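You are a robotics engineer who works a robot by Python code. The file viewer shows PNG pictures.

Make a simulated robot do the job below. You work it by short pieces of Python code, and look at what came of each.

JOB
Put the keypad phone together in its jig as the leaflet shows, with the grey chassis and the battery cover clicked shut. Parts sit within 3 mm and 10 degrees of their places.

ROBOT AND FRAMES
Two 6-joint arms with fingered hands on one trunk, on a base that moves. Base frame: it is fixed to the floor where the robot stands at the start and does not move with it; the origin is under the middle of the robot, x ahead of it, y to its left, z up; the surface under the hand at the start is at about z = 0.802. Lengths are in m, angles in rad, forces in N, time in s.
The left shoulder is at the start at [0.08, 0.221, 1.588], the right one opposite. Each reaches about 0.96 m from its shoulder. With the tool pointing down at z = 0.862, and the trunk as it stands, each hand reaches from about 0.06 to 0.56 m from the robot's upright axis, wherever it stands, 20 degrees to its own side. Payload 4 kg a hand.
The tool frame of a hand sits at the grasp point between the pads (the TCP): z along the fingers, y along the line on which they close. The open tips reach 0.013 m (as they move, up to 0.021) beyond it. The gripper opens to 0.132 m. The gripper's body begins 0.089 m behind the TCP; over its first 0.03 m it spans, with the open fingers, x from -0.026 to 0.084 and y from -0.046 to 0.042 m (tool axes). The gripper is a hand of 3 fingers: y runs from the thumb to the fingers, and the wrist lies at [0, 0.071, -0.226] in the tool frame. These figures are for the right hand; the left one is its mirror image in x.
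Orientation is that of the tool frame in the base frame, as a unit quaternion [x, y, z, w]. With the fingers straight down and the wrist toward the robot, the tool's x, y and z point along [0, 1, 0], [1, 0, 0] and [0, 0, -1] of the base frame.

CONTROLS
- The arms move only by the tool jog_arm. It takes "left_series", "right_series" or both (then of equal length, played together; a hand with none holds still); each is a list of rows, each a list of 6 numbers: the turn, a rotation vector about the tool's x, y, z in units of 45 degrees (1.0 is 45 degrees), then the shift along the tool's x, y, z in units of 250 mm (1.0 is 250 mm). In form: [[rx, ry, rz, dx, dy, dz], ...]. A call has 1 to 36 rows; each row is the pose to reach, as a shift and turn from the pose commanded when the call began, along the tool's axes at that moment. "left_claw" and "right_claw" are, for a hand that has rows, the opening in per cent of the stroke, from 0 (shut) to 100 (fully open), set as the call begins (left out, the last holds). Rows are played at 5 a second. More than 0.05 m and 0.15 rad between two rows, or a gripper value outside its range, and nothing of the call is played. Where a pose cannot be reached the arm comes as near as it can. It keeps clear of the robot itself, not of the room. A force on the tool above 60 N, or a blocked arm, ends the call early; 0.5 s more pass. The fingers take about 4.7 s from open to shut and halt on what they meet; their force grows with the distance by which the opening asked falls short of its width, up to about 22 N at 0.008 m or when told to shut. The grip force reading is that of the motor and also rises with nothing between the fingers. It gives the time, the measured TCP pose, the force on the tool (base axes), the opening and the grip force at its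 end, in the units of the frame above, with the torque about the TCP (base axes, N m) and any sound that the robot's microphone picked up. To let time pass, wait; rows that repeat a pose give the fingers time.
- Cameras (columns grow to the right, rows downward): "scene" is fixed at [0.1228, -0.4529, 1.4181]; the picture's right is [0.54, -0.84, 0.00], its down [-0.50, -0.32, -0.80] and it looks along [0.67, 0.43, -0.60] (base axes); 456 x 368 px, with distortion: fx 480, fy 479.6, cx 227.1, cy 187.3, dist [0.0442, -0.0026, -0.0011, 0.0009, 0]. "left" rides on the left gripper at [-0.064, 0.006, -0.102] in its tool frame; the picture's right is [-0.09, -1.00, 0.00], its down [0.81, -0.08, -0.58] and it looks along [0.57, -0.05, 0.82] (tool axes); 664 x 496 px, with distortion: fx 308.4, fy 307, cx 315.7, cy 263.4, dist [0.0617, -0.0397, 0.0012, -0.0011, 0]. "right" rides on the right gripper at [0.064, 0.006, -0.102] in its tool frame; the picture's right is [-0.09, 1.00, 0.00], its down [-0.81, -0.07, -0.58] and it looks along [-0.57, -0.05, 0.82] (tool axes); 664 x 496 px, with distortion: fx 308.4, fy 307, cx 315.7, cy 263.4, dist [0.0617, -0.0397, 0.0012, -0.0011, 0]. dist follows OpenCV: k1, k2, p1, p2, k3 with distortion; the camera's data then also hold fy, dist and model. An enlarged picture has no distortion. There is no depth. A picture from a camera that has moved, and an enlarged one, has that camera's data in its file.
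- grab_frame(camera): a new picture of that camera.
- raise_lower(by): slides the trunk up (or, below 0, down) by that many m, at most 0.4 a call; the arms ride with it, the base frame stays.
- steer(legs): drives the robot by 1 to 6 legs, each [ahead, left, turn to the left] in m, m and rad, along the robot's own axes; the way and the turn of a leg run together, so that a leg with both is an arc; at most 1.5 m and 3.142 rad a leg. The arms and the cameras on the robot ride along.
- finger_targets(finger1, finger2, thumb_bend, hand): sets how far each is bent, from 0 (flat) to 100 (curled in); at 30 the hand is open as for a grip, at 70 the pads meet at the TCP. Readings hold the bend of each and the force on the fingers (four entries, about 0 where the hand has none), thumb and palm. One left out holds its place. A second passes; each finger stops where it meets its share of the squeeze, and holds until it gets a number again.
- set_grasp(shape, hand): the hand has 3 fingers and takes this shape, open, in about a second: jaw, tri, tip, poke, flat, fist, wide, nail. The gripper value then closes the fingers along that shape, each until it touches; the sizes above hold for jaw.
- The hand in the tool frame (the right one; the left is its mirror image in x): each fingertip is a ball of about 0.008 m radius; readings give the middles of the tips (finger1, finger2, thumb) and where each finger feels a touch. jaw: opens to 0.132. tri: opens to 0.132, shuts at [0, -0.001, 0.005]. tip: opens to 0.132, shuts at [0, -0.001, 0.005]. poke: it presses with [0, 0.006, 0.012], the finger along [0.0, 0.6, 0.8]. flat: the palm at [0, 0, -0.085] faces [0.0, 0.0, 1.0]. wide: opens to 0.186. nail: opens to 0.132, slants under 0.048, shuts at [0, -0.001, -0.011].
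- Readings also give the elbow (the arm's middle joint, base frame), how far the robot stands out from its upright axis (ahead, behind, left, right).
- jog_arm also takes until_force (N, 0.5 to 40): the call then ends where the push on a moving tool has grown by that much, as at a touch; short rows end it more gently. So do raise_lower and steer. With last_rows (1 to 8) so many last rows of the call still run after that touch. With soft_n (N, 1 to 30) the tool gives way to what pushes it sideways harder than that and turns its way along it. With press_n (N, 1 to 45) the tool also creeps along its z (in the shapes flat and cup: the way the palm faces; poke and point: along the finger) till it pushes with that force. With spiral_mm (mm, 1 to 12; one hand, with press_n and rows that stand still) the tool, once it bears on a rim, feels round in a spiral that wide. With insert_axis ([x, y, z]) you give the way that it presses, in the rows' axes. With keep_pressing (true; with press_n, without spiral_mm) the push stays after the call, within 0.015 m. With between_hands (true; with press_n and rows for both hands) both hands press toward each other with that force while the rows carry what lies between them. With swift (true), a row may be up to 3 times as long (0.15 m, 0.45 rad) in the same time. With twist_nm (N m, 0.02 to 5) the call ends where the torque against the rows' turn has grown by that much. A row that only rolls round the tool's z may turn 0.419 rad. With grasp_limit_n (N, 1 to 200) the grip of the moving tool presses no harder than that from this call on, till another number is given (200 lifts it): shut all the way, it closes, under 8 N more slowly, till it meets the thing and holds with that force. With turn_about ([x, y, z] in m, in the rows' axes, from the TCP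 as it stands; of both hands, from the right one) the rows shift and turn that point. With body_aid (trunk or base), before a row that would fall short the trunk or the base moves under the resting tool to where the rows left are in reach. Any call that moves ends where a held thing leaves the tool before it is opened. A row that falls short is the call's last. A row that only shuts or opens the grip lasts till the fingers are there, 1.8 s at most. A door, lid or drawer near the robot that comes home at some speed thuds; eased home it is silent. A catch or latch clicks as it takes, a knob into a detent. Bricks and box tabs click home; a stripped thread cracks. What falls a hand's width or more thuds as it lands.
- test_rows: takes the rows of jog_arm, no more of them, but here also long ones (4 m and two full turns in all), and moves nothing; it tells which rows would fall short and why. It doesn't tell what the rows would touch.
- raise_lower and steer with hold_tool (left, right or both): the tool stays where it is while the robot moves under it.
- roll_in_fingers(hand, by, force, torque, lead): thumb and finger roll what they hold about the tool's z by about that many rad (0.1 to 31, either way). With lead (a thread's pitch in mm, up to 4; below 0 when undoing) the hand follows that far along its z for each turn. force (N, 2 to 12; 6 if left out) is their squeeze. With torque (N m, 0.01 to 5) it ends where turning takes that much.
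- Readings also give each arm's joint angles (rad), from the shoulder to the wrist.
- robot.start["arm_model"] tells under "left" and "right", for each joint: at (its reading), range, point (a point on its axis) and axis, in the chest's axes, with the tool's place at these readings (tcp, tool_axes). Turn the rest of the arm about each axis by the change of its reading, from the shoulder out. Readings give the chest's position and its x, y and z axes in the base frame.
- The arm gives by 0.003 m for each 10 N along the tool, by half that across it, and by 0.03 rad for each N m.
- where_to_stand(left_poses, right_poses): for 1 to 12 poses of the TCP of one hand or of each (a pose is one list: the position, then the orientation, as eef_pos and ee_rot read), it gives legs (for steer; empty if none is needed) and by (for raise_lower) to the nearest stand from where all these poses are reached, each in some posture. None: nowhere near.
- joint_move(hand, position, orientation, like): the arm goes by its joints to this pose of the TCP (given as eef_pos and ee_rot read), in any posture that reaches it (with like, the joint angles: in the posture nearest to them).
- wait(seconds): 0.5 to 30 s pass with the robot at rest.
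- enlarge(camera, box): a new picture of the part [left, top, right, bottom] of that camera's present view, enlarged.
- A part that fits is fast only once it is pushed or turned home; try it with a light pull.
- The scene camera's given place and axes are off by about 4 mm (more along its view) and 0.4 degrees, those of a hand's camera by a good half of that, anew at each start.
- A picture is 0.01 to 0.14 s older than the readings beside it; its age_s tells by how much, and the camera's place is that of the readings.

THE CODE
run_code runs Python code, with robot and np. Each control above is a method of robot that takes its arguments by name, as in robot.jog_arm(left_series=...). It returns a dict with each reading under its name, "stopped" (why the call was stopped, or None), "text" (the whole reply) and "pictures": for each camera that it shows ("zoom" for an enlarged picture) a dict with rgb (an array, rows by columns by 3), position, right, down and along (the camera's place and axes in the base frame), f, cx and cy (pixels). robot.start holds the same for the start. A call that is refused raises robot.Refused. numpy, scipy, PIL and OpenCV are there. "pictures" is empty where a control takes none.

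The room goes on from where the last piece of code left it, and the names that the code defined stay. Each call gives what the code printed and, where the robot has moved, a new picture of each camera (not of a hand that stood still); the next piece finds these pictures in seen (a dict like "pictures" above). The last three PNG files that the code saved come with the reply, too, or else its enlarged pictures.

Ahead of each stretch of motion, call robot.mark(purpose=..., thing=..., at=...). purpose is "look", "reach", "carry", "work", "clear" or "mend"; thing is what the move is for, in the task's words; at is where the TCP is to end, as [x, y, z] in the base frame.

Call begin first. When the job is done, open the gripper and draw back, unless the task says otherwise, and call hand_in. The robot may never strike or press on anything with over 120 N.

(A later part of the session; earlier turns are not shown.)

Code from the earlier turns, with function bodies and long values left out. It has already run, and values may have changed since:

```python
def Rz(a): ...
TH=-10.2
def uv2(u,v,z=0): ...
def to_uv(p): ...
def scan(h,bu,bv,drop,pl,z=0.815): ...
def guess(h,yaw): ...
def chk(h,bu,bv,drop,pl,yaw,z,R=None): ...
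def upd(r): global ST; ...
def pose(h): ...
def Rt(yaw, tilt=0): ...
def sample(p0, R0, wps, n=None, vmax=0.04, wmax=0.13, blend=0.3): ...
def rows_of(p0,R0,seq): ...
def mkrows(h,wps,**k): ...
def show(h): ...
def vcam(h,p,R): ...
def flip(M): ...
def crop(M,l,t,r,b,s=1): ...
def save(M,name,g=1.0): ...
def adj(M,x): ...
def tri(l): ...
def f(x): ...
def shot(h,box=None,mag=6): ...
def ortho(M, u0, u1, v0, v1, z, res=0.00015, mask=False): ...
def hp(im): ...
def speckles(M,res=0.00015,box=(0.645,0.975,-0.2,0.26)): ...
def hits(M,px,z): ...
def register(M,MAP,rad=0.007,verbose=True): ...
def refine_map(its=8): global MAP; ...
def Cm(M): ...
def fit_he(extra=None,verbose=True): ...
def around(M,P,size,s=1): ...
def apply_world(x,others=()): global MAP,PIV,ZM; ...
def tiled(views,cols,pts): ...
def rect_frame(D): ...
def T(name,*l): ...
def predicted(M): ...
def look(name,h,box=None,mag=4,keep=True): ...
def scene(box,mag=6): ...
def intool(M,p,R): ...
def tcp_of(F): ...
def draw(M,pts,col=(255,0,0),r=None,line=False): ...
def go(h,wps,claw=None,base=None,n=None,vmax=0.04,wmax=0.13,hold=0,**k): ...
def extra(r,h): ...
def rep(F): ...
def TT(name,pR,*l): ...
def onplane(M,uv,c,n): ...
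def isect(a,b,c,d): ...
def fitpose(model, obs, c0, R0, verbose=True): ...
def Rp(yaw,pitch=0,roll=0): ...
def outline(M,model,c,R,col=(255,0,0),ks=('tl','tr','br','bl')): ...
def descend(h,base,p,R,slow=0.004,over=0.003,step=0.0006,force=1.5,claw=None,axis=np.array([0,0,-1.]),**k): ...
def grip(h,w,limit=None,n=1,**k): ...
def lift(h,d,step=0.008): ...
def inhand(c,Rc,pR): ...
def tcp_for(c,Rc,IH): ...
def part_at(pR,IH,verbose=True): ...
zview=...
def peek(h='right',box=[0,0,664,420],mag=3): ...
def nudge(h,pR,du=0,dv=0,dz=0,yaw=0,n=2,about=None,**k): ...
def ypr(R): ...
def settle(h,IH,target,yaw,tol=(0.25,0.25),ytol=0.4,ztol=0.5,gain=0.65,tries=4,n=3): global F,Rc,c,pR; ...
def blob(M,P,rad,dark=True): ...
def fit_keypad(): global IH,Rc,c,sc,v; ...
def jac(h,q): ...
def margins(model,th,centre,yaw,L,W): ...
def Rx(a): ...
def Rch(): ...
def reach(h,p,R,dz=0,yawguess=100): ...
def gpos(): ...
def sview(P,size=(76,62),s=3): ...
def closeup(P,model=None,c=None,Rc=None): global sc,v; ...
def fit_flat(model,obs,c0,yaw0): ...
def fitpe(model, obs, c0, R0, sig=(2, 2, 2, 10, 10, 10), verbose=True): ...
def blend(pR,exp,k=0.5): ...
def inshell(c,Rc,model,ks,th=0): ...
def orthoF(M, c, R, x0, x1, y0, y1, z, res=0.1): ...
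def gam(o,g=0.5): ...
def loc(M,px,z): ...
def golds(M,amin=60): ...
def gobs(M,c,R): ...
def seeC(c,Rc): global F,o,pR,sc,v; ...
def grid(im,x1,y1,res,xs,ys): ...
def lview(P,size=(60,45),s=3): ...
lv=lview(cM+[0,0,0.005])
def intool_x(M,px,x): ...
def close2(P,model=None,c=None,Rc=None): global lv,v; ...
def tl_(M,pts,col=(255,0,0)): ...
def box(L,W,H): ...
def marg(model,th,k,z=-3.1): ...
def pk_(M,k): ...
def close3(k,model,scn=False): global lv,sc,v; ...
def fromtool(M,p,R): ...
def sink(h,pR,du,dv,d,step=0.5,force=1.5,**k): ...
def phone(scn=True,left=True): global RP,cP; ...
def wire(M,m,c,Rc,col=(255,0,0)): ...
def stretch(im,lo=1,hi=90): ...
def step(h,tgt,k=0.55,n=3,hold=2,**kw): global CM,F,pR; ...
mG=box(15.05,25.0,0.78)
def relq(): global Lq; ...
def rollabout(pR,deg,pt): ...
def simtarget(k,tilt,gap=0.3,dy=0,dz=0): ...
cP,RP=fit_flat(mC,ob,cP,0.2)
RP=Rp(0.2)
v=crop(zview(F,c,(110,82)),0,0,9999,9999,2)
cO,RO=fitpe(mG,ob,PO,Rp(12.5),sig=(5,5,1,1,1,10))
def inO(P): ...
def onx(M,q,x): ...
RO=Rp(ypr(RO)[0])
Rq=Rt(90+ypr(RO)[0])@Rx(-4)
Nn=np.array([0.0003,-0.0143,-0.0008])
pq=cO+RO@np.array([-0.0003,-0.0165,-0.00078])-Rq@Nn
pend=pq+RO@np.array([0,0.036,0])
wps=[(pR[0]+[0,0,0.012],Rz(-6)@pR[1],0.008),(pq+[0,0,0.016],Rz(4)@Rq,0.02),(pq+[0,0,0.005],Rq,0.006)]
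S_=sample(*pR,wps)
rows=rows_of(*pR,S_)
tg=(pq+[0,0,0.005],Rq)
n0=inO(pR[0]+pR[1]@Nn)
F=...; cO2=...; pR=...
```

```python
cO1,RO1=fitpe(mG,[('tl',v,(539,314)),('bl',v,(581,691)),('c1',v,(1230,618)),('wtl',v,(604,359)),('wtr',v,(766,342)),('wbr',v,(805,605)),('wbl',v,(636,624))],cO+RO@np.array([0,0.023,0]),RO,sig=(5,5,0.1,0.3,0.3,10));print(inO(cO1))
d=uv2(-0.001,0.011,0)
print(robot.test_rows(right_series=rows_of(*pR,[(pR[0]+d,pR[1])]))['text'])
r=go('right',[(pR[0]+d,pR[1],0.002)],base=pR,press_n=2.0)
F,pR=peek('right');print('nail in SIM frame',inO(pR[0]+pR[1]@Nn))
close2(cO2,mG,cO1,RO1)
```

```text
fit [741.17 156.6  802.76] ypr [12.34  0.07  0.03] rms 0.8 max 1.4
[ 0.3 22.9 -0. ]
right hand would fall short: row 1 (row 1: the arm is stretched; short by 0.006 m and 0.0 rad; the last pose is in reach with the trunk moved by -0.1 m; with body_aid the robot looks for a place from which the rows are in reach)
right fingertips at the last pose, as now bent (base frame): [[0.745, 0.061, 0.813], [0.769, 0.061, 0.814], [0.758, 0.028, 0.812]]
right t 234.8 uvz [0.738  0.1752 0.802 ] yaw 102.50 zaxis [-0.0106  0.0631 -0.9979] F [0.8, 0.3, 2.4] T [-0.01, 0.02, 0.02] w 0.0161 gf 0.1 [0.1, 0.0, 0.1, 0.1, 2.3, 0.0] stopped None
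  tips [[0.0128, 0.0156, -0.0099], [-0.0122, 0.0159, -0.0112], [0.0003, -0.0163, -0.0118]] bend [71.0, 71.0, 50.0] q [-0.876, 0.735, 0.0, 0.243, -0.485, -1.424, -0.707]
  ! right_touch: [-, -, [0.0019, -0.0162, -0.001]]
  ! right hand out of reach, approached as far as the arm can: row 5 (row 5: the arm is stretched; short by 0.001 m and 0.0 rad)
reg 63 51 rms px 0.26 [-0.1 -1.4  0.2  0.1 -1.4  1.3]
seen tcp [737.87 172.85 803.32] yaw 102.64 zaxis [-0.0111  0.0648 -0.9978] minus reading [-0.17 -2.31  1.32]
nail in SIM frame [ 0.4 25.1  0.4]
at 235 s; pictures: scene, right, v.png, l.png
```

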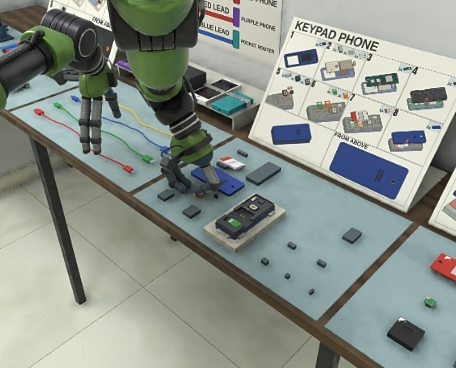

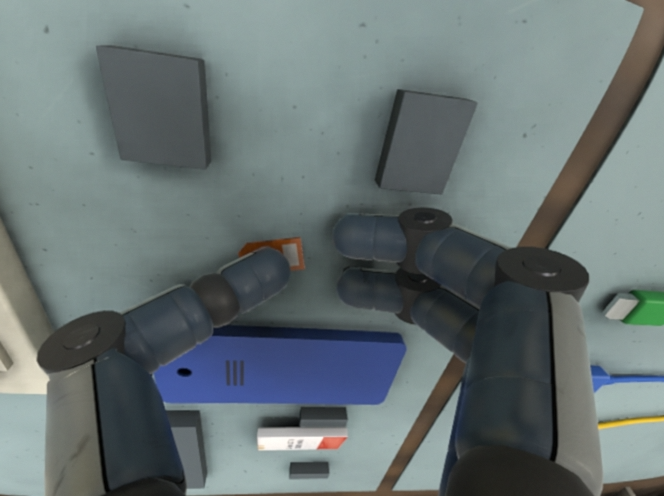

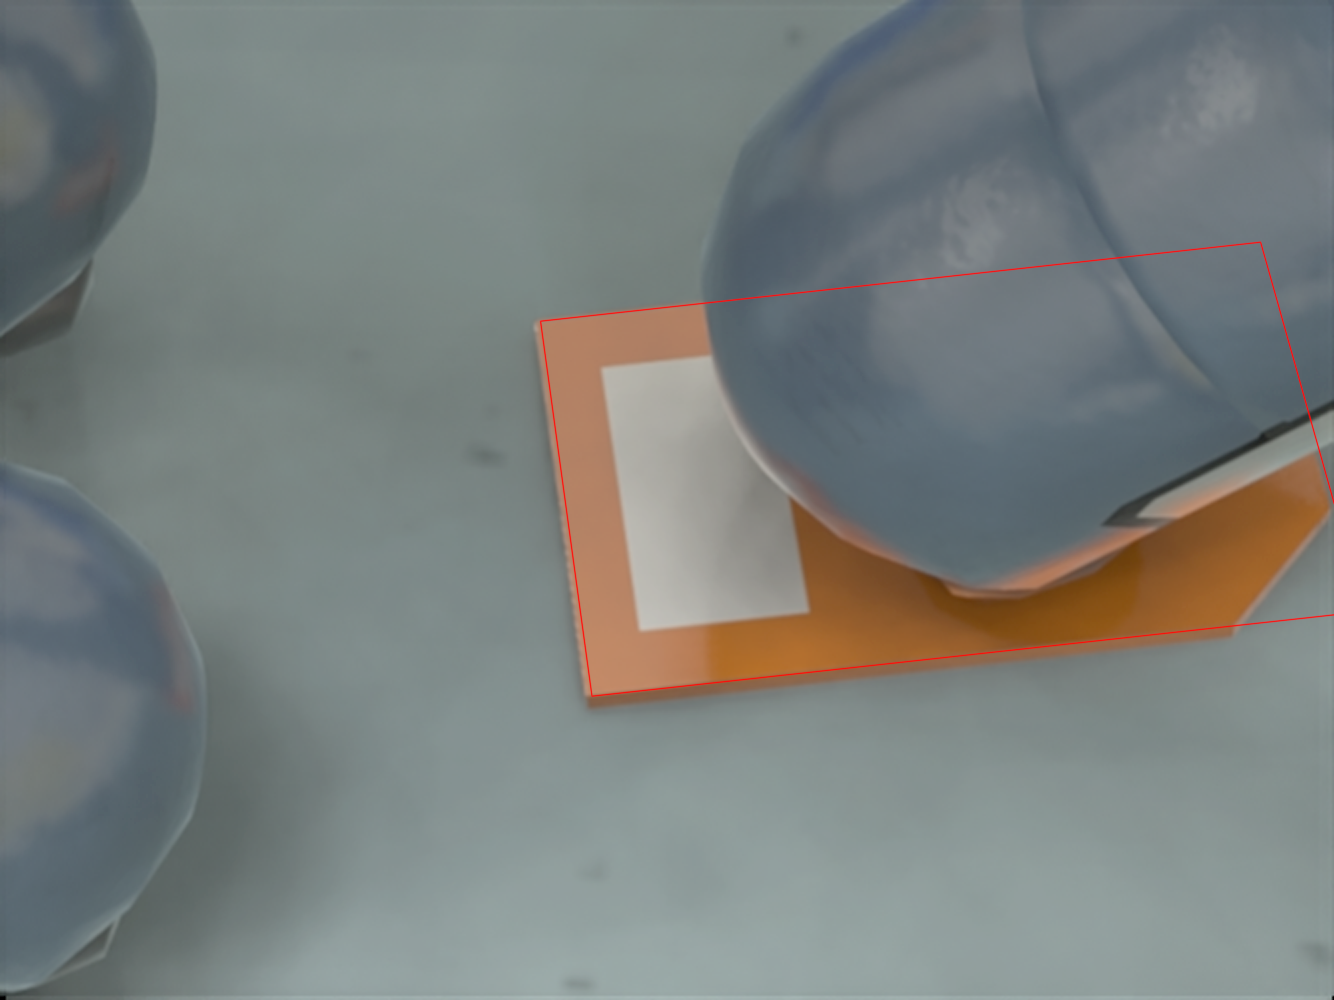

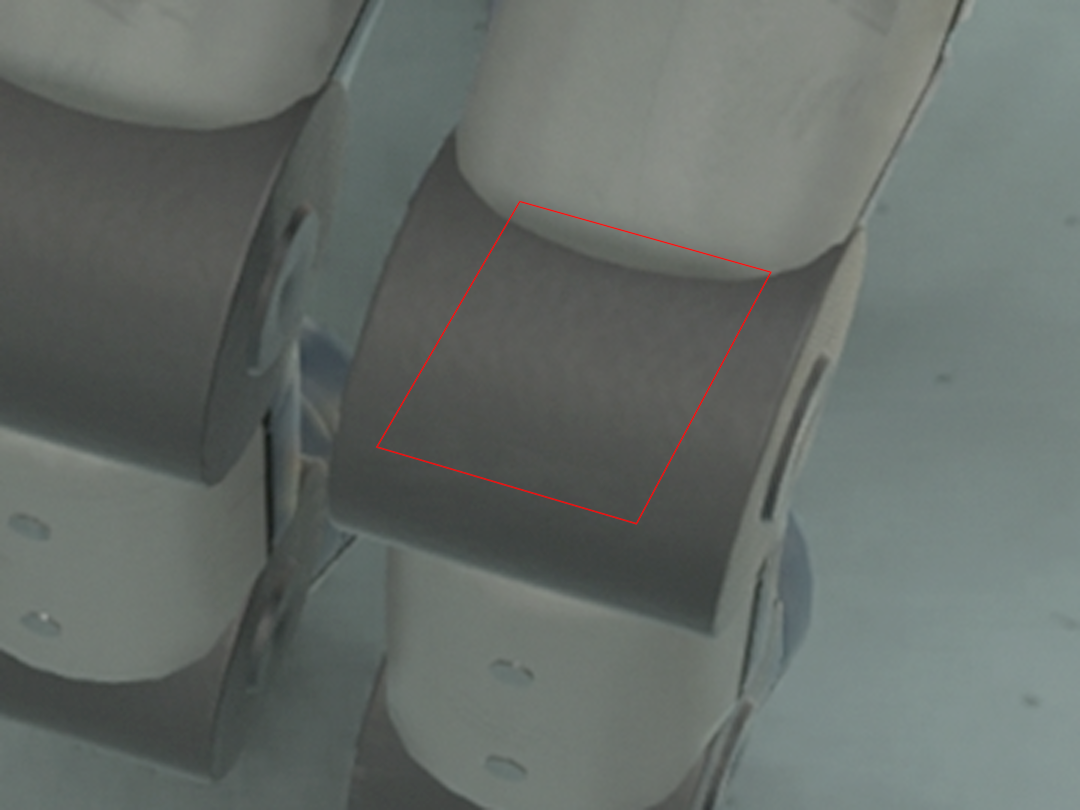

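```python
cO,RO=cO1+RO@np.array([0,0.0001,0]),Rp(12.3)
RgO=Rt(179)@Rx(2.2)
gpO=np.array([0.0011,-0.0015+0.0005,-0.002])
pgO=cO-RgO@gpO;print(to_uv(pgO)*1000,reach('right',pgO,RgO,0,180))
robot.mark(purpose='reach',thing='orange SIM card',at=list(map(float,pgO)))
wps=[(pR[0]+uv2(0,-0.002,0.013),Rz(6)@pR[1],0.008),(pgO+[0,0,0.017],Rz(-4)@RgO,0.02),(pgO+[0,0,0.008],RgO,0.006)]
rows=rows_of(*pR,sample(*pR,wps));tx=robot.test_rows(right_series=rows)['text'];print(len(rows),tx)
if 'every row' in tx:
    r=go('right',wps,base=pR)
    F,pR=peek('right');tg=(pgO+[0,0,0.008],RgO);print('err',(to_uv(pR[0]-tg[0])*1000).round(2));CM=blend(pR,tg,0.3)
    relq();close2(cO,mG,cO,RO)
    lk=lview(cO+RO@np.array([-0.017,0.0,0.004]),(100,60),2.3);save(outline(lk,mG,cO,RO),'l.png',0.7)
    print('SIM in tool',(pR[1].T@(cO+[0,0,pR[0][2]-pgO[2]]-pR[0])*1000).round(2))
```

```text
[740.2414 157.8153 800.7214] (array([-0.89,  0.26,  1.03, -0.73, -0.93, -1.87]), np.float64(0.0))
15 every row is in reach
right fingertips at the last pose, as now bent (base frame): [[0.738, 0.017, 0.817], [0.743, 0.041, 0.818], [0.773, 0.022, 0.82]]
right t 238.2 uvz [0.7409 0.16   0.8074] yaw 178.75 zaxis [ 0.0397  0.0003 -0.9992] F [0.4, -0.3, -0.7] T [0.01, 0.01, -0.02] w 0.015 gf 0.1 [0.0, 0.1, 0.0, 0.0, 0.0, 0.0] stopped None
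  tips [[0.0128, 0.0156, -0.0099], [-0.0122, 0.0159, -0.0112], [0.0003, -0.0163, -0.0118]] bend [71.0, 71.0, 51.0] q [-0.895, 0.248, 0.0, 1.066, -0.723, -0.96, -1.881]
reg 68 55 rms px 0.19 [ 0.6 -0.5  0.1 -1.6  1.1  1. ]
seen tcp [739.84 160.04 808.47] yaw 178.79 zaxis [ 0.0379  0.0008 -0.9993] minus reading [-1.03  0.01  1.07]
err [-0.4   2.22 -0.25]
reg 135 119 rms px 0.19 [ 0.1 -1.2  0.8  0.2  0.4  2. ]
SIM in tool [ 3.31 -1.45 -1.99]
at 238 s; pictures: scene, right, v.png, l.png
```

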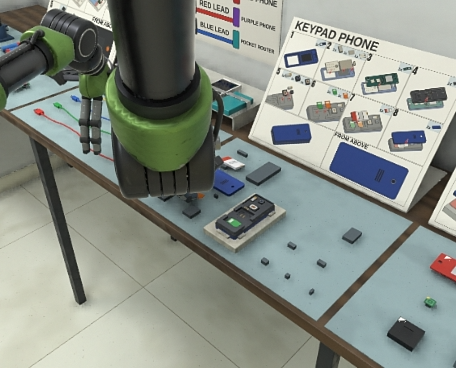

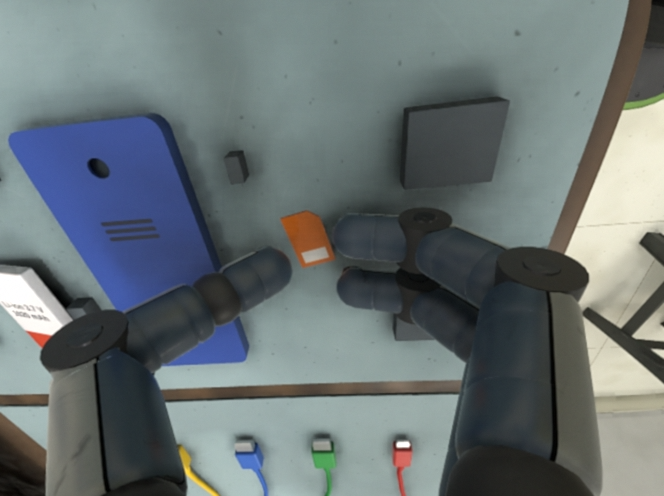

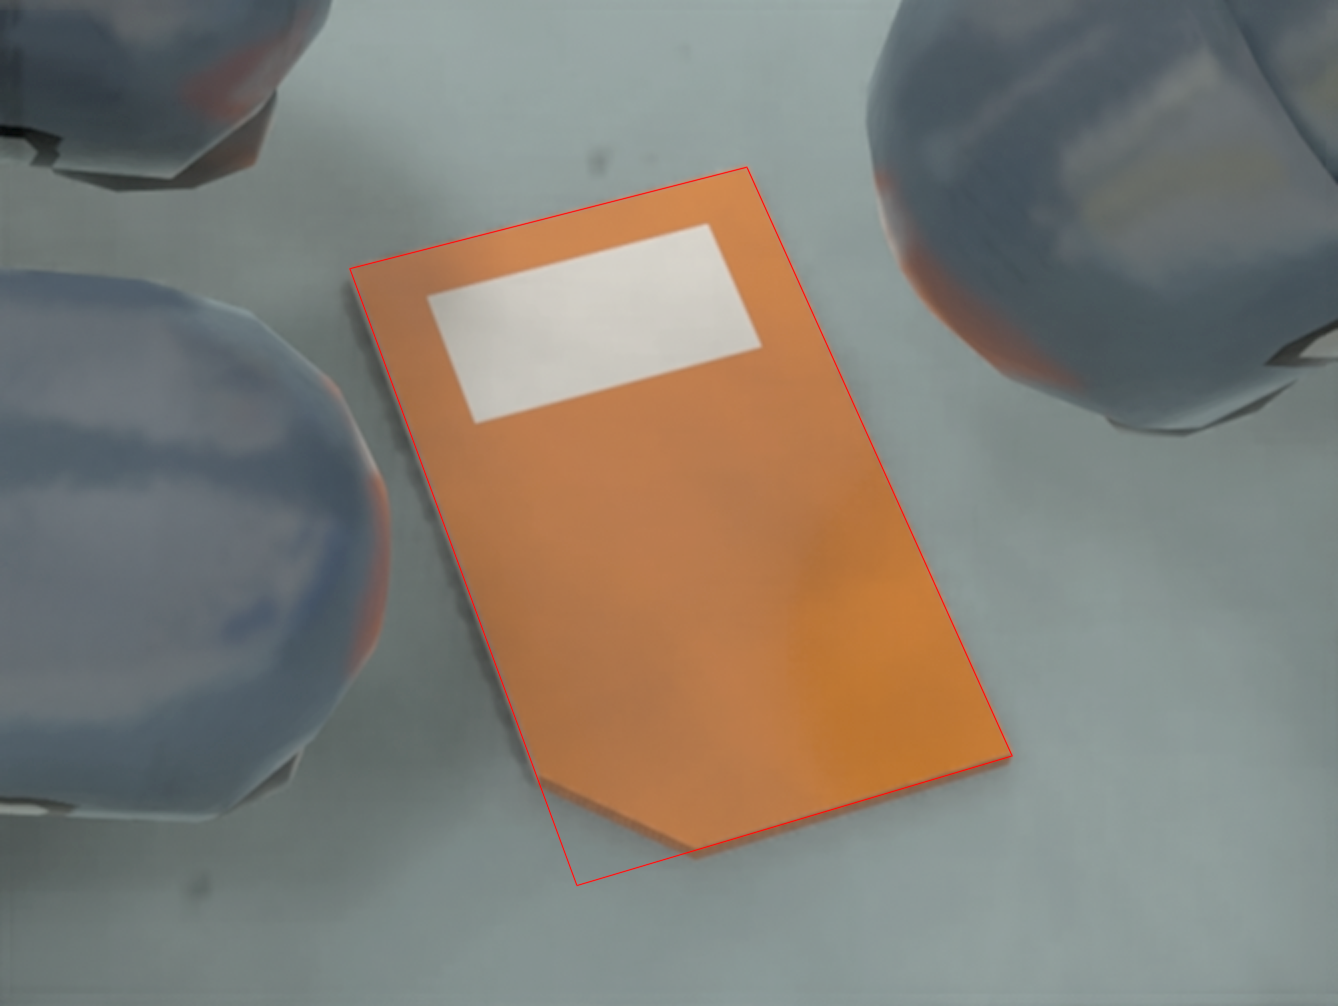

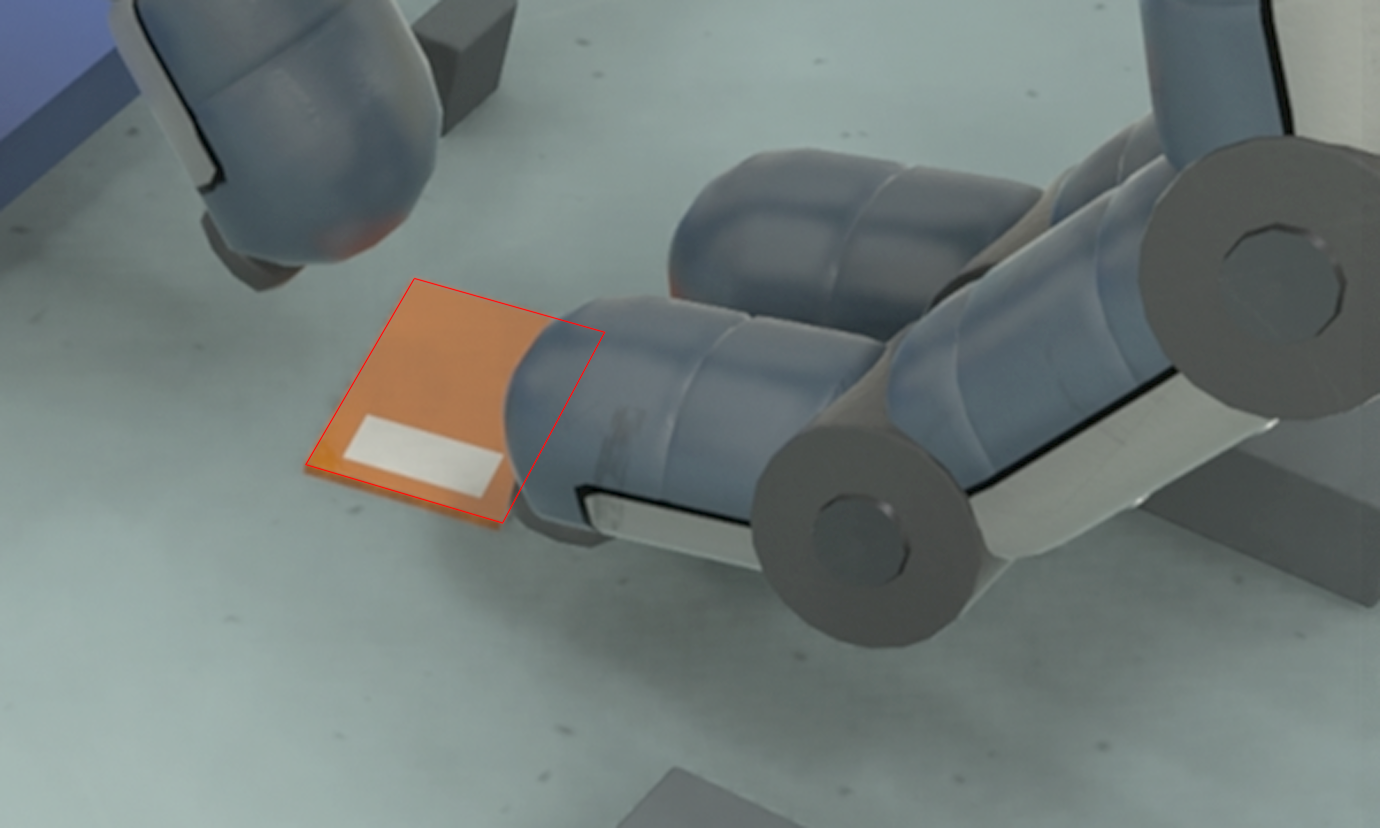

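```python
gpO=np.array([0.0006,-0.001,-0.002]);pgO=cO-RgO@gpO
r=descend('right',blend(pR,tg,0.15),pgO,RgO,slow=0.002,over=0.0025,step=0.0006,force=2.5)
F,pR=peek('right')
close2(cO,mG,cO,RO)
print('SIM in tool',(pR[1].T@(cO-pR[0])*1000).round(2))
```

```text
right t 240.7 uvz [0.7403 0.1567 0.8012] yaw 178.59 zaxis [ 0.0397  0.0002 -0.9992] F [0.3, 0.2, 0.6] T [0.02, 0.0, 0.01] w 0.0161 gf 0.0 [0.0, 0.0, 0.1, 0.1, 0.0, 0.0] stopped stopped in row 10 (right hand): the force on the tool changed by as much as was asked; the commanded pose now lies on the row's line, as far along as the tool got
  tips [[0.0128, 0.0156, -0.0099], [-0.0122, 0.0159, -0.0112], [0.0002, -0.0175, -0.0121]] bend [71.0, 71.0, 50.0] q [-0.89, 0.248, 0.0, 1.042, -0.731, -0.941, -1.866]
  ! stopped in row 10 (right hand): the force on the tool changed by as much as was asked; the commanded pose now lies on the row's line, as far along as the tool got
reg 70 56 rms px 0.22 [-0.6 -1.1  0.2 -2.6  1.1  1.8]
seen tcp [739.86 156.69 801.23] yaw 178.76 zaxis [ 0.0377  0.0005 -0.9993] minus reading [-0.4   0.02  0.03]
SIM in tool [-0.04 -1.34 -1.48]
at 241 s; pictures: scene, right, v.png, l.png
```

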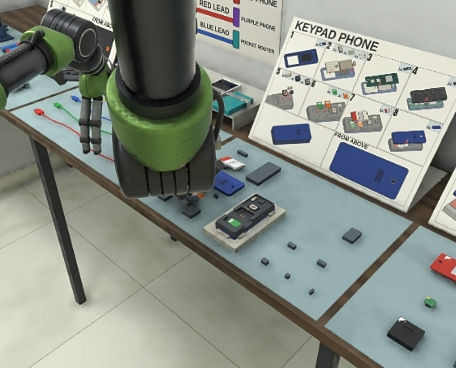

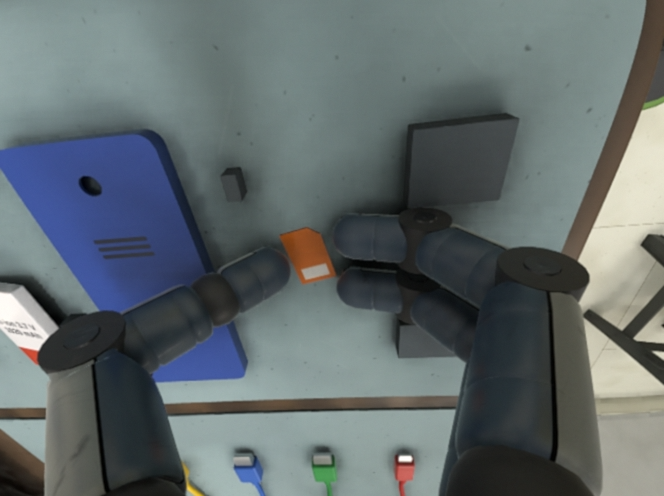

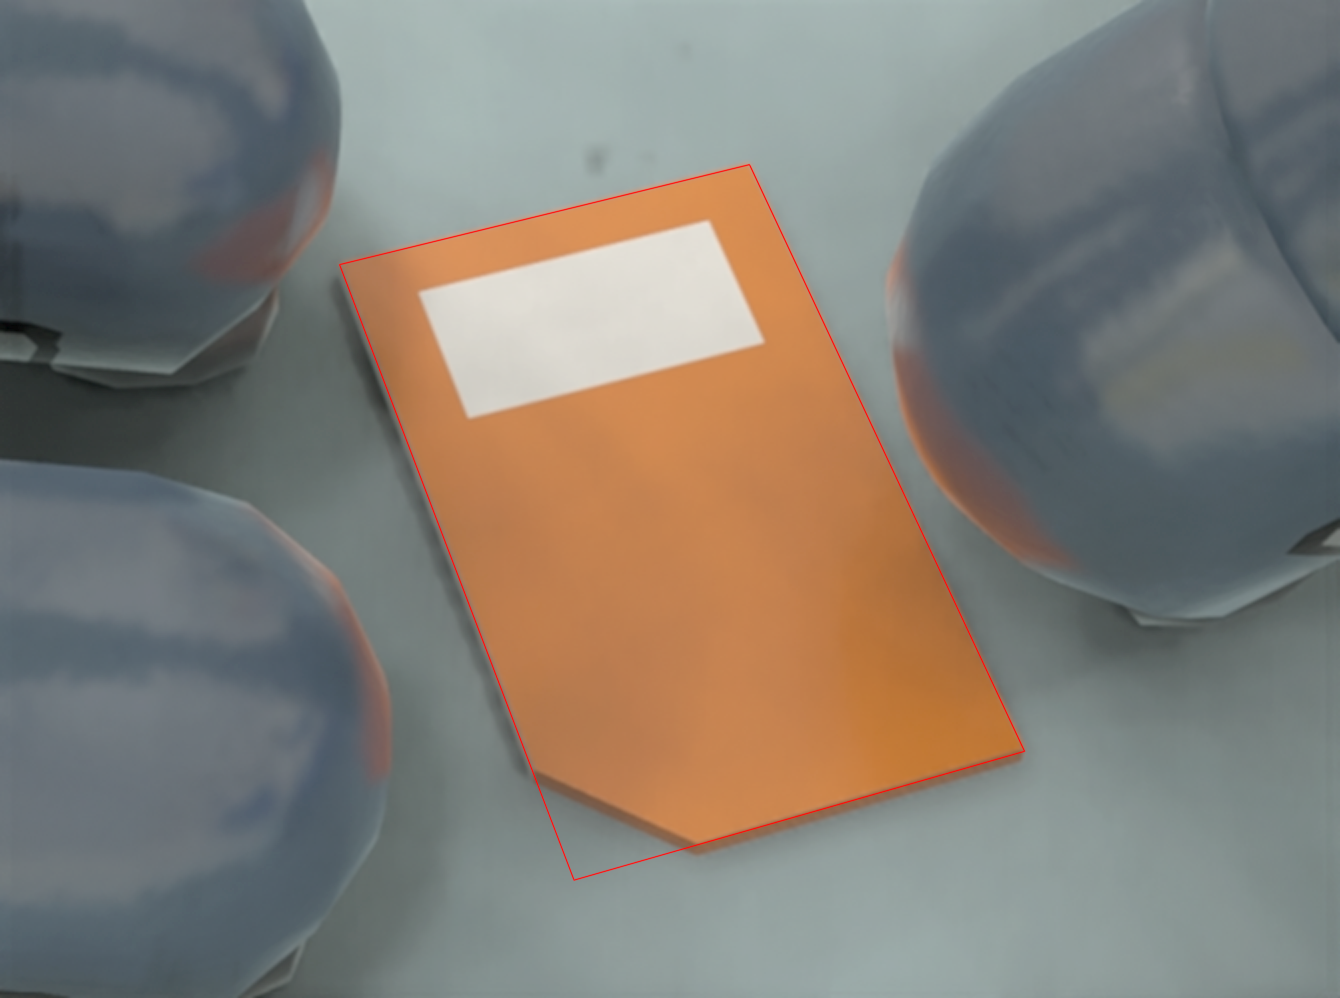

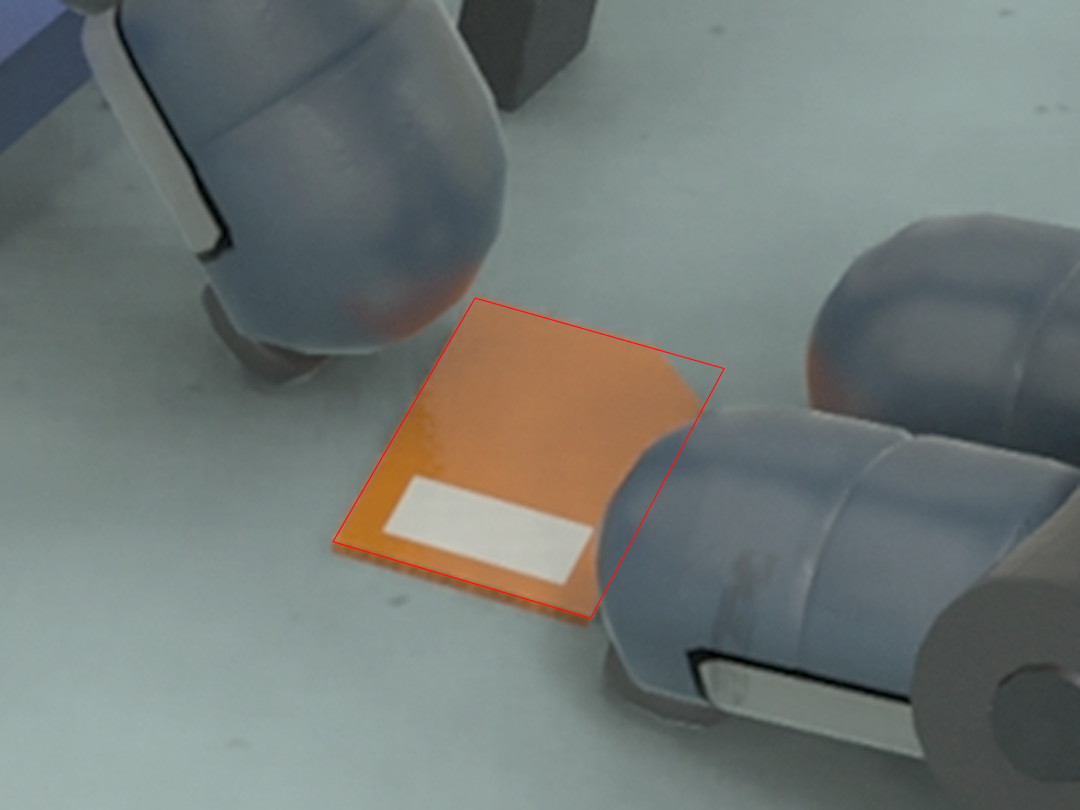

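```python
r=sink('right',pR,0.0,0.4,1.6,step=0.4,force=3.0)
F,pR=peek('right');print('SIM in tool',(pR[1].T@(cO-pR[0])*1000).round(2))
if pR[0][2]<0.80105:
    r=grip('right',0,4,n=8,press_n=3)
    F,pR=peek('right')
c,Rc=cO,Rp(-1.2)
close2(cO,mG,c,Rc)
```

```text
right t 242.3 uvz [0.7422 0.1567 0.8002] yaw 178.50 zaxis [ 0.0382  0.0015 -0.9993] F [-0.2, -0.8, 0.1] T [0.03, -0.01, 0.0] w 0.0154 gf 0.0 [0.2, 0.1, 0.0, 0.0, 0.0, 0.0] stopped stopped in row 5 (right hand): the force on the tool changed by as much as was asked; the commanded pose now lies on the row's line, as far along as the tool got
  tips [[0.0121, 0.0153, -0.0106], [-0.0122, 0.0159, -0.0112], [0.0003, -0.0173, -0.012]] bend [71.0, 71.0, 51.0] q [-0.89, 0.251, 0.0, 1.037, -0.733, -0.939, -1.866]
  ! stopped in row 5 (right hand): the force on the tool changed by as much as was asked; the commanded pose now lies on the row's line, as far along as the tool got
reg 69 55 rms px 0.24 [-1.1 -1.5 -0.4 -0.2 -0.6  1.2]
seen tcp [740.46 157.11 800.94] yaw 178.76 zaxis [ 0.0376  0.0004 -0.9993] minus reading [-1.72  0.4   0.74]
SIM in tool [ 0.39 -0.77 -1.79]
right t 244.7 uvz [0.742  0.1566 0.8003] yaw 178.59 zaxis [ 0.0382  0.0015 -0.9993] F [0.1, 0.7, 2.4] T [-0.01, -0.01, 0.02] w 0.0038 gf 4.4 [5.2, 0.0, 0.0, 0.0, 5.8, 0.0] stopped None
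  tips [[0.0121, 0.0113, -0.0102], [-0.0121, 0.0066, -0.0118], [-0.0001, -0.011, -0.0113]] bend [73.0, 75.0, 56.0] q [-0.89, 0.25, 0.0, 1.038, -0.733, -0.939, -1.866]
  ! left_mean force: [-0.03, 0.25, -0.21]
  ! right_mean force: [0.89, 0.19, 2.99]
  ! right_touch: [[0.0076, 0.0069, -0.0027], -, [0.0035, -0.0091, -0.0022]]
reg 71 55 rms px 0.27 [-1.2 -1.5 -0.4 -0.  -0.7  1.1]
seen tcp [740.28 156.99 801.05] yaw 178.76 zaxis [ 0.0381  0.001  -0.9993] minus reading [-1.72  0.42  0.75]
at 245 s; pictures: scene, right, v.png, l.png
```

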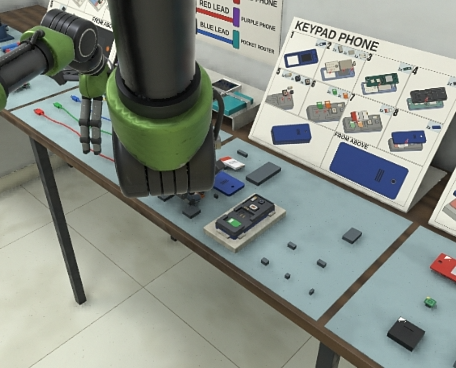

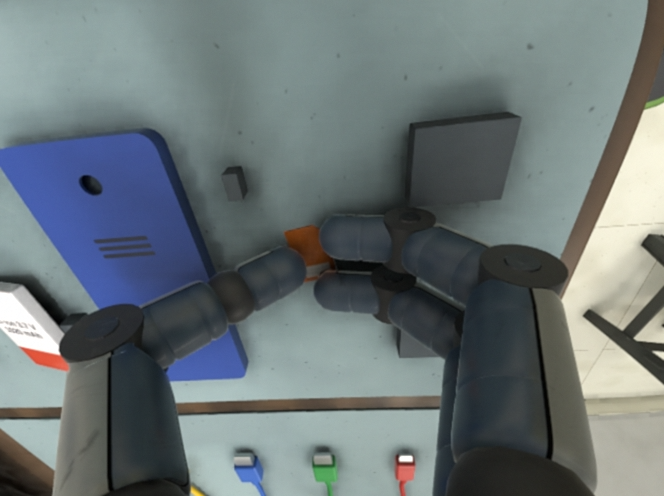

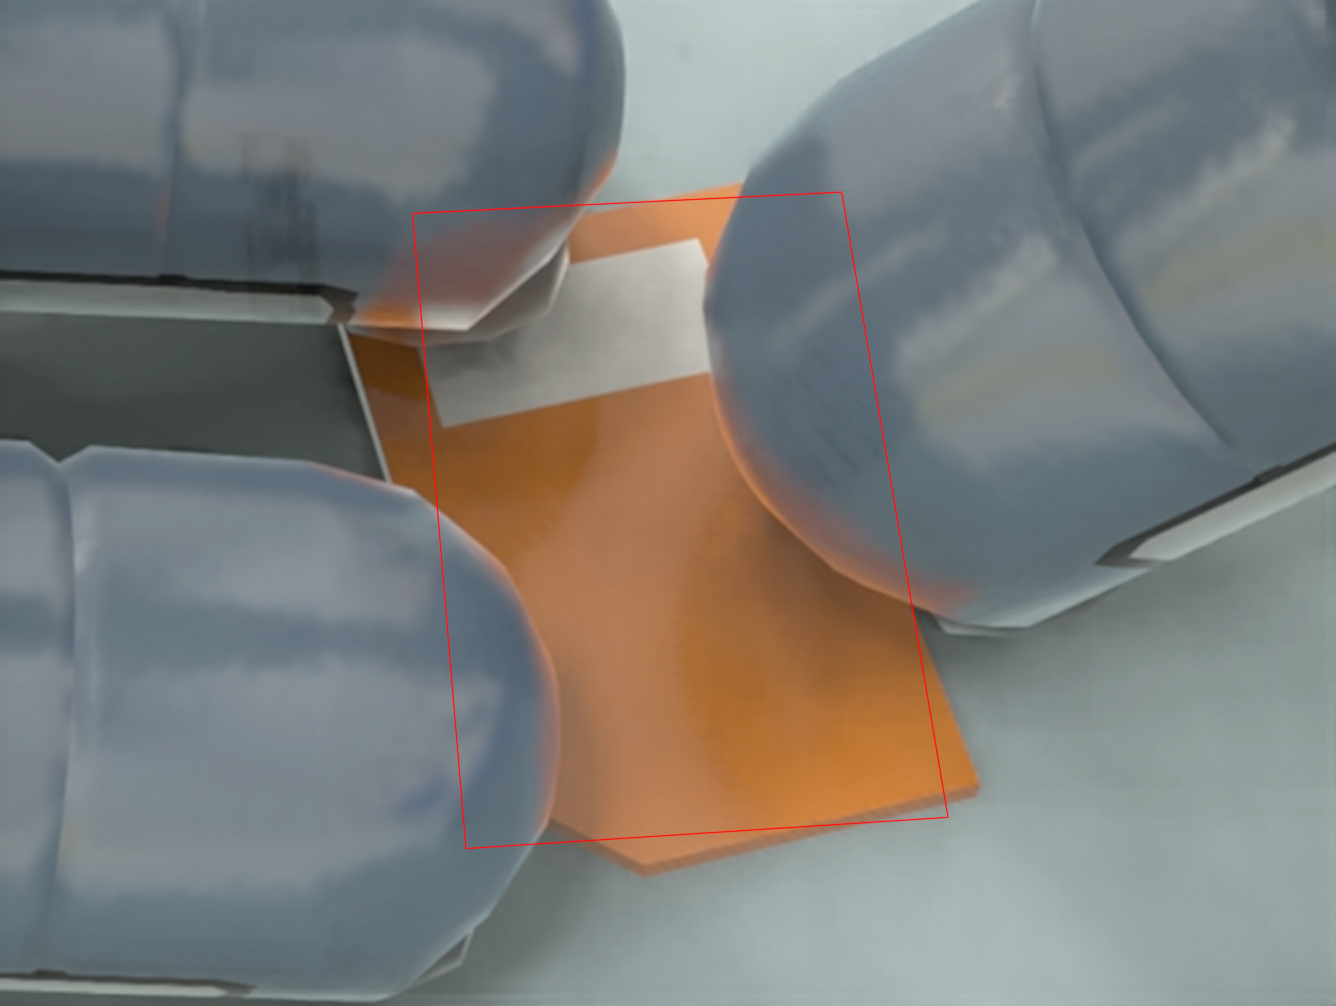

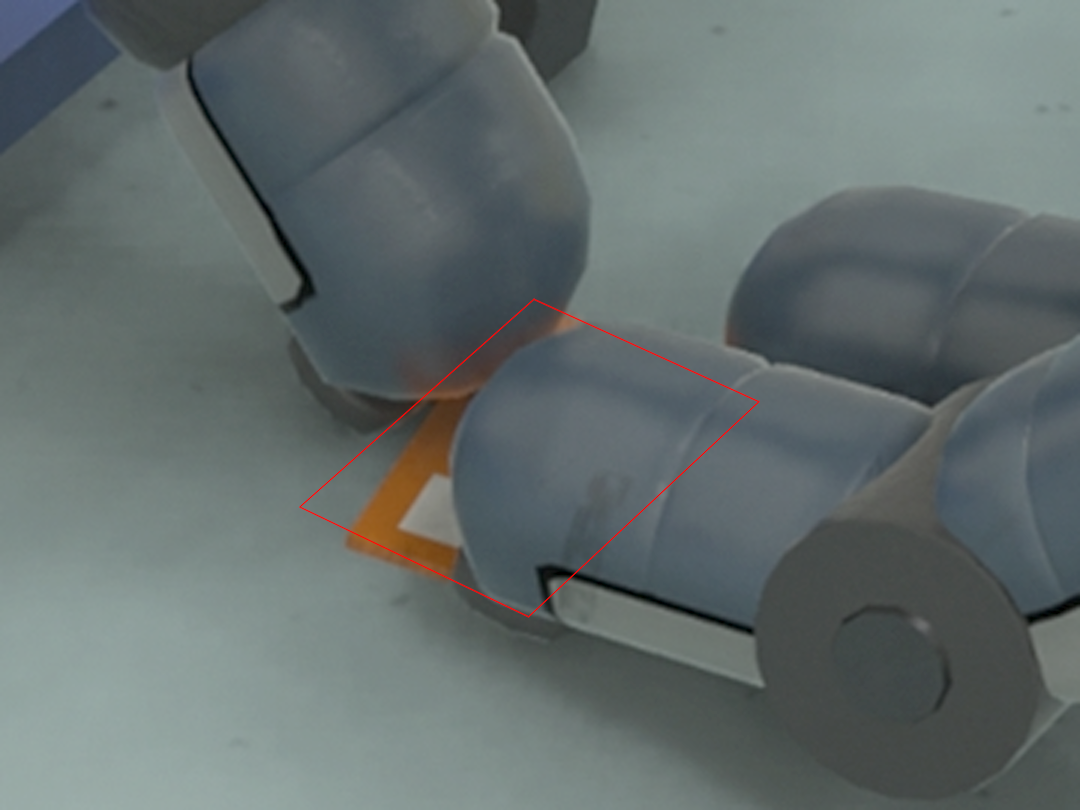

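```python
c,Rc=fitpe(mG,[('tr',v,(980,786)),('c2',v,(646,865)),('wbr',v,(443,427)),('wtl',v,(699,238)),('tl',lv,(346,539)),('wtl',lv,(398,527)),('wtr',lv,(437,474))],cO,Rp(8),sig=(2,2,0.3,1,1,10))
IH=inhand(c,Rc,pR)
cT,RT=simtarget('s1',0)
robot.mark(purpose='carry',thing='orange SIM card',at=list(map(float,tcp_for(cT,RT,IH)[0])))
r=lift('right',0.011)
F,pR=peek('right');c,Rc=part_at(pR,IH)
close2(c,mG,c,Rc)
```

```text
fit [740.11 156.07 802.9 ] ypr [ 9.68  0.88 -0.05] rms 1.5 max 4.5
right t 245.6 uvz [0.7414 0.1567 0.8102] yaw 178.66 zaxis [ 0.0382  0.0015 -0.9993] F [-0.2, -0.5, 0.9] T [0.0, -0.02, 0.0] w 0.0035 gf 3.9 [3.8, 0.1, 0.0, 0.1, 3.8, 0.1] stopped None
  tips [[0.0121, 0.0113, -0.0102], [-0.0121, 0.0066, -0.0118], [-0.0001, -0.011, -0.0113]] bend [73.0, 75.0, 56.0] q [-0.89, 0.236, 0.0, 1.091, -0.716, -0.967, -1.895]
  ! right_touch: [[0.0073, 0.0065, -0.0022], -, [0.005, -0.009, -0.0024]]
reg 79 61 rms px 0.20 [-0.2 -1.  -0.5 -0.8 -2.2  1.6]
seen tcp [739.69 156.48 811.14] yaw 178.78 zaxis [ 0.038   0.0011 -0.9993] minus reading [-1.69 -0.18  0.94]
part [739.51 155.56 812.99] ypr [ 9.7   0.88 -0.04]
at 246 s; pictures: scene, right, v.png, l.png
```

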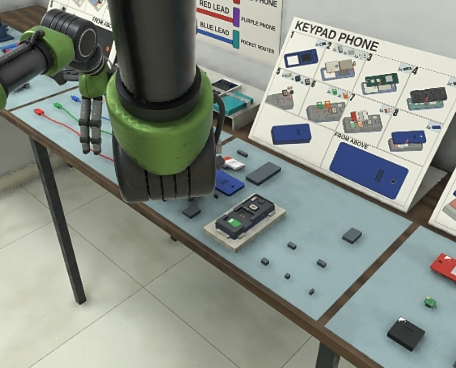

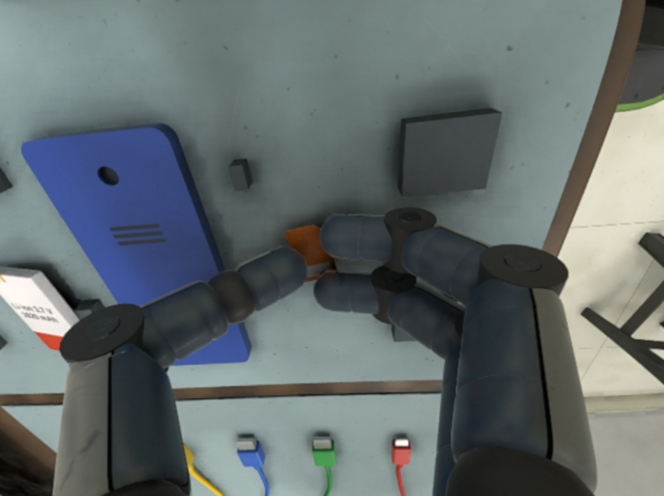

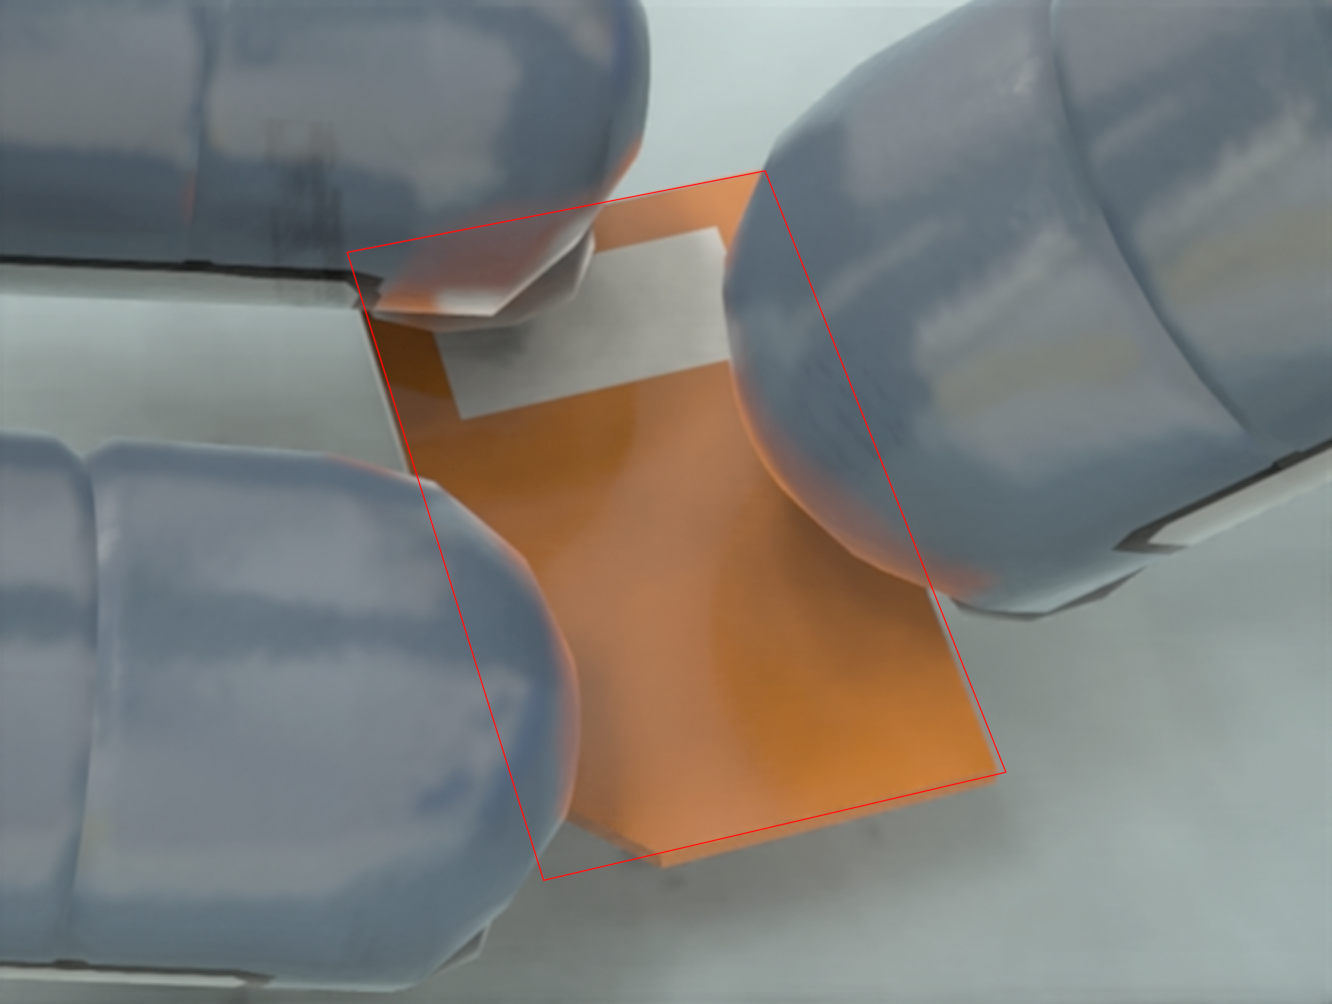

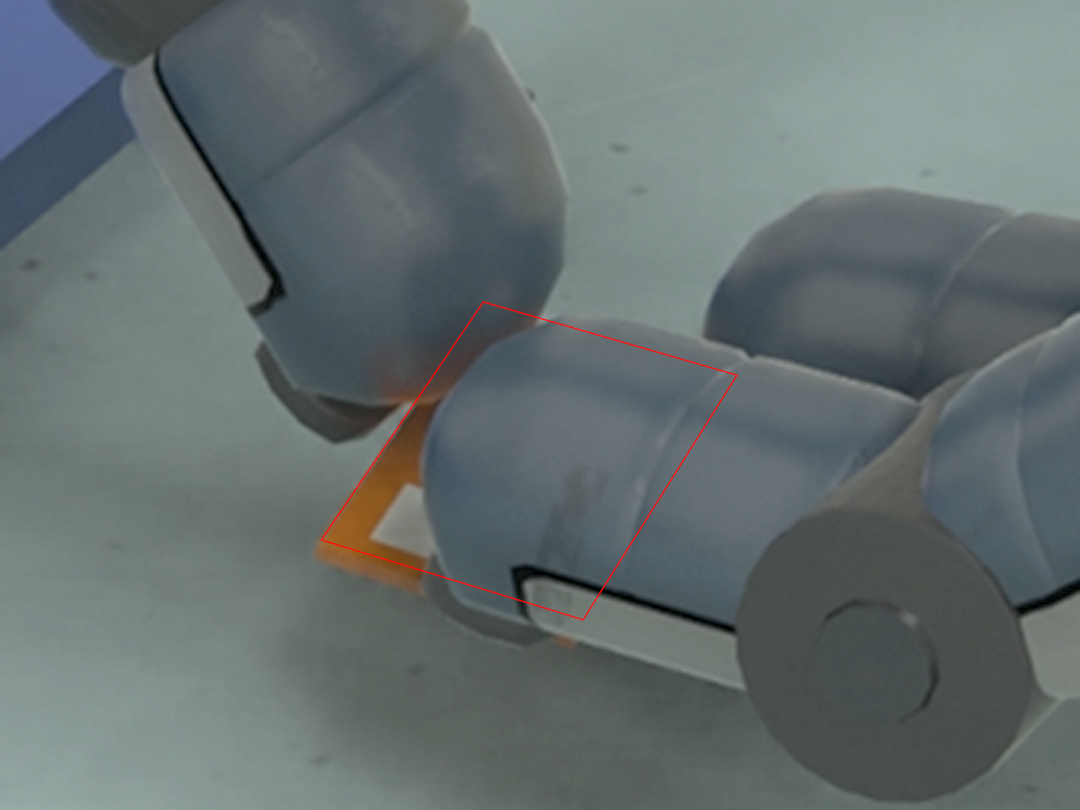

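```python
c,Rc=fitpe(mG,[('tr',v,(1000,771)),('c2',v,(663,856)),('wbr',v,(461,419)),('wtl',v,(717,227)),('tl',v,(763,171)),('tl',lv,(317,548)),('wtl',lv,(370,538)),('wtr',lv,(409,484)),('zbl',lv,(574,648))],c,Rc,sig=(2,2,2,5,5,5))
IH=inhand(c,Rc,pR);print(IH[0]*1000)
cT,RT=simtarget('s1',0,gap=0.33,dz=9.5)
pT,RTt=tcp_for(cT,RT,IH);print(to_uv(pT)*1000,(Rz(-TH)@RTt)[:,2],reach('right',pT,RTt,0,180))
wps=[(pR[0]+uv2(0,-0.012,0.03),pR[1],0.012),(pT+uv2(0,0.025,0.016),RTt,0.025),(pT+[0,0,0.007],RTt,0.012),(pT,RTt,0.005)]
S_=sample(*pR,wps)
for p_,R_ in S_: print((to_uv(p_)*1000).round(1))
rows=rows_of(*pR,S_);tx=robot.test_rows(right_series=rows)['text'];print(len(rows),tx)
```

```text
fit [739.38 155.77 812.45] ypr [ 9.51 -1.33 -0.18] rms 1.5 max 2.5
[ 0.7136  0.2418 -1.3202]
[734.2879  24.9491 835.0139] [ 0.0145 -0.002  -0.9999] (array([-0.68, -0.03,  1.49, -0.62, -1.05, -2.06]), np.float64(0.0))
[739.7 155.1 814.6]
[739.7 152.4 821.4]
[739.7 148.3 831.6]
[739.3 139.2 839.8]
[738.3 120.  843.7]
[737.   97.2 846.1]
[735.7  74.4 848.5]
[734.6  53.9 849.7]
[734.3  40.3 847.5]
[734.3  30.4 843.8]
[734.3  25.4 839.6]
[734.3  24.9 836.5]
[734.3  24.9 835. ]
13 every row is in reach
right fingertips at the last pose, as now bent (base frame): [[0.714, -0.113, 0.844], [0.726, -0.092, 0.846], [0.738, -0.109, 0.846]]
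at 246 s; pictures: scene
```

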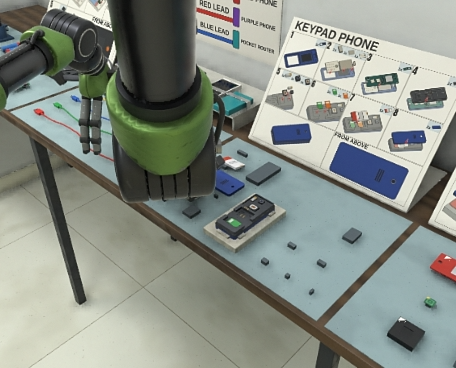

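```python
r=go('right',wps,base=pR,n=15)
F,pR=peek('right');print('err',(to_uv(pR[0]-pT)*1000).round(2));CM=blend(pR,(pT,RTt),0.3)
c,Rc=part_at(pR,IH)
relq()
close3('s1',mG)
Z=zview(F,cP+RP@np.array([-0.005,0,0]),(260,130),mag=5);save(pk_(pk_(pk_(pk_(Z,'s1'),'s2'),'bb'),'sp'),'z.png',0.6)
```

```text
right t 249.0 uvz [0.7355 0.0245 0.8356] yaw 169.42 zaxis [ 0.0141 -0.0029 -0.9999] F [0.5, 0.4, -0.4] T [0.0, -0.01, 0.03] w 0.0035 gf 4.3 [3.8, 0.0, 0.0, 0.1, 3.8, 0.0] stopped None
  tips [[0.0121, 0.0113, -0.0102], [-0.0121, 0.0066, -0.0118], [-0.0001, -0.011, -0.0113]] bend [73.0, 75.0, 56.0] q [-0.682, -0.035, 0.0, 1.503, -0.62, -1.059, -2.058]
  ! right_touch: [[0.0066, 0.0059, -0.0022], -, [0.0049, -0.009, -0.0015]]
reg 126 96 rms px 0.16 [-0.9 -0.8 -0.3 -0.2  0.7  1.3]
seen tcp [734.88  25.36 835.73] yaw 169.65 zaxis [ 0.0135 -0.0032 -0.9999] minus reading [-0.6   0.83  0.13]
err [0.59 0.41 0.71]
part [734.49  24.7  837.04] ypr [ 0.37  0.06 -0.07]
reg 263 205 rms px 0.19 [ 0.1 -1.2  0.8  0.1  0.5  1.8]
at 249 s; pictures: scene, right, v.png, l.png, z.png
```

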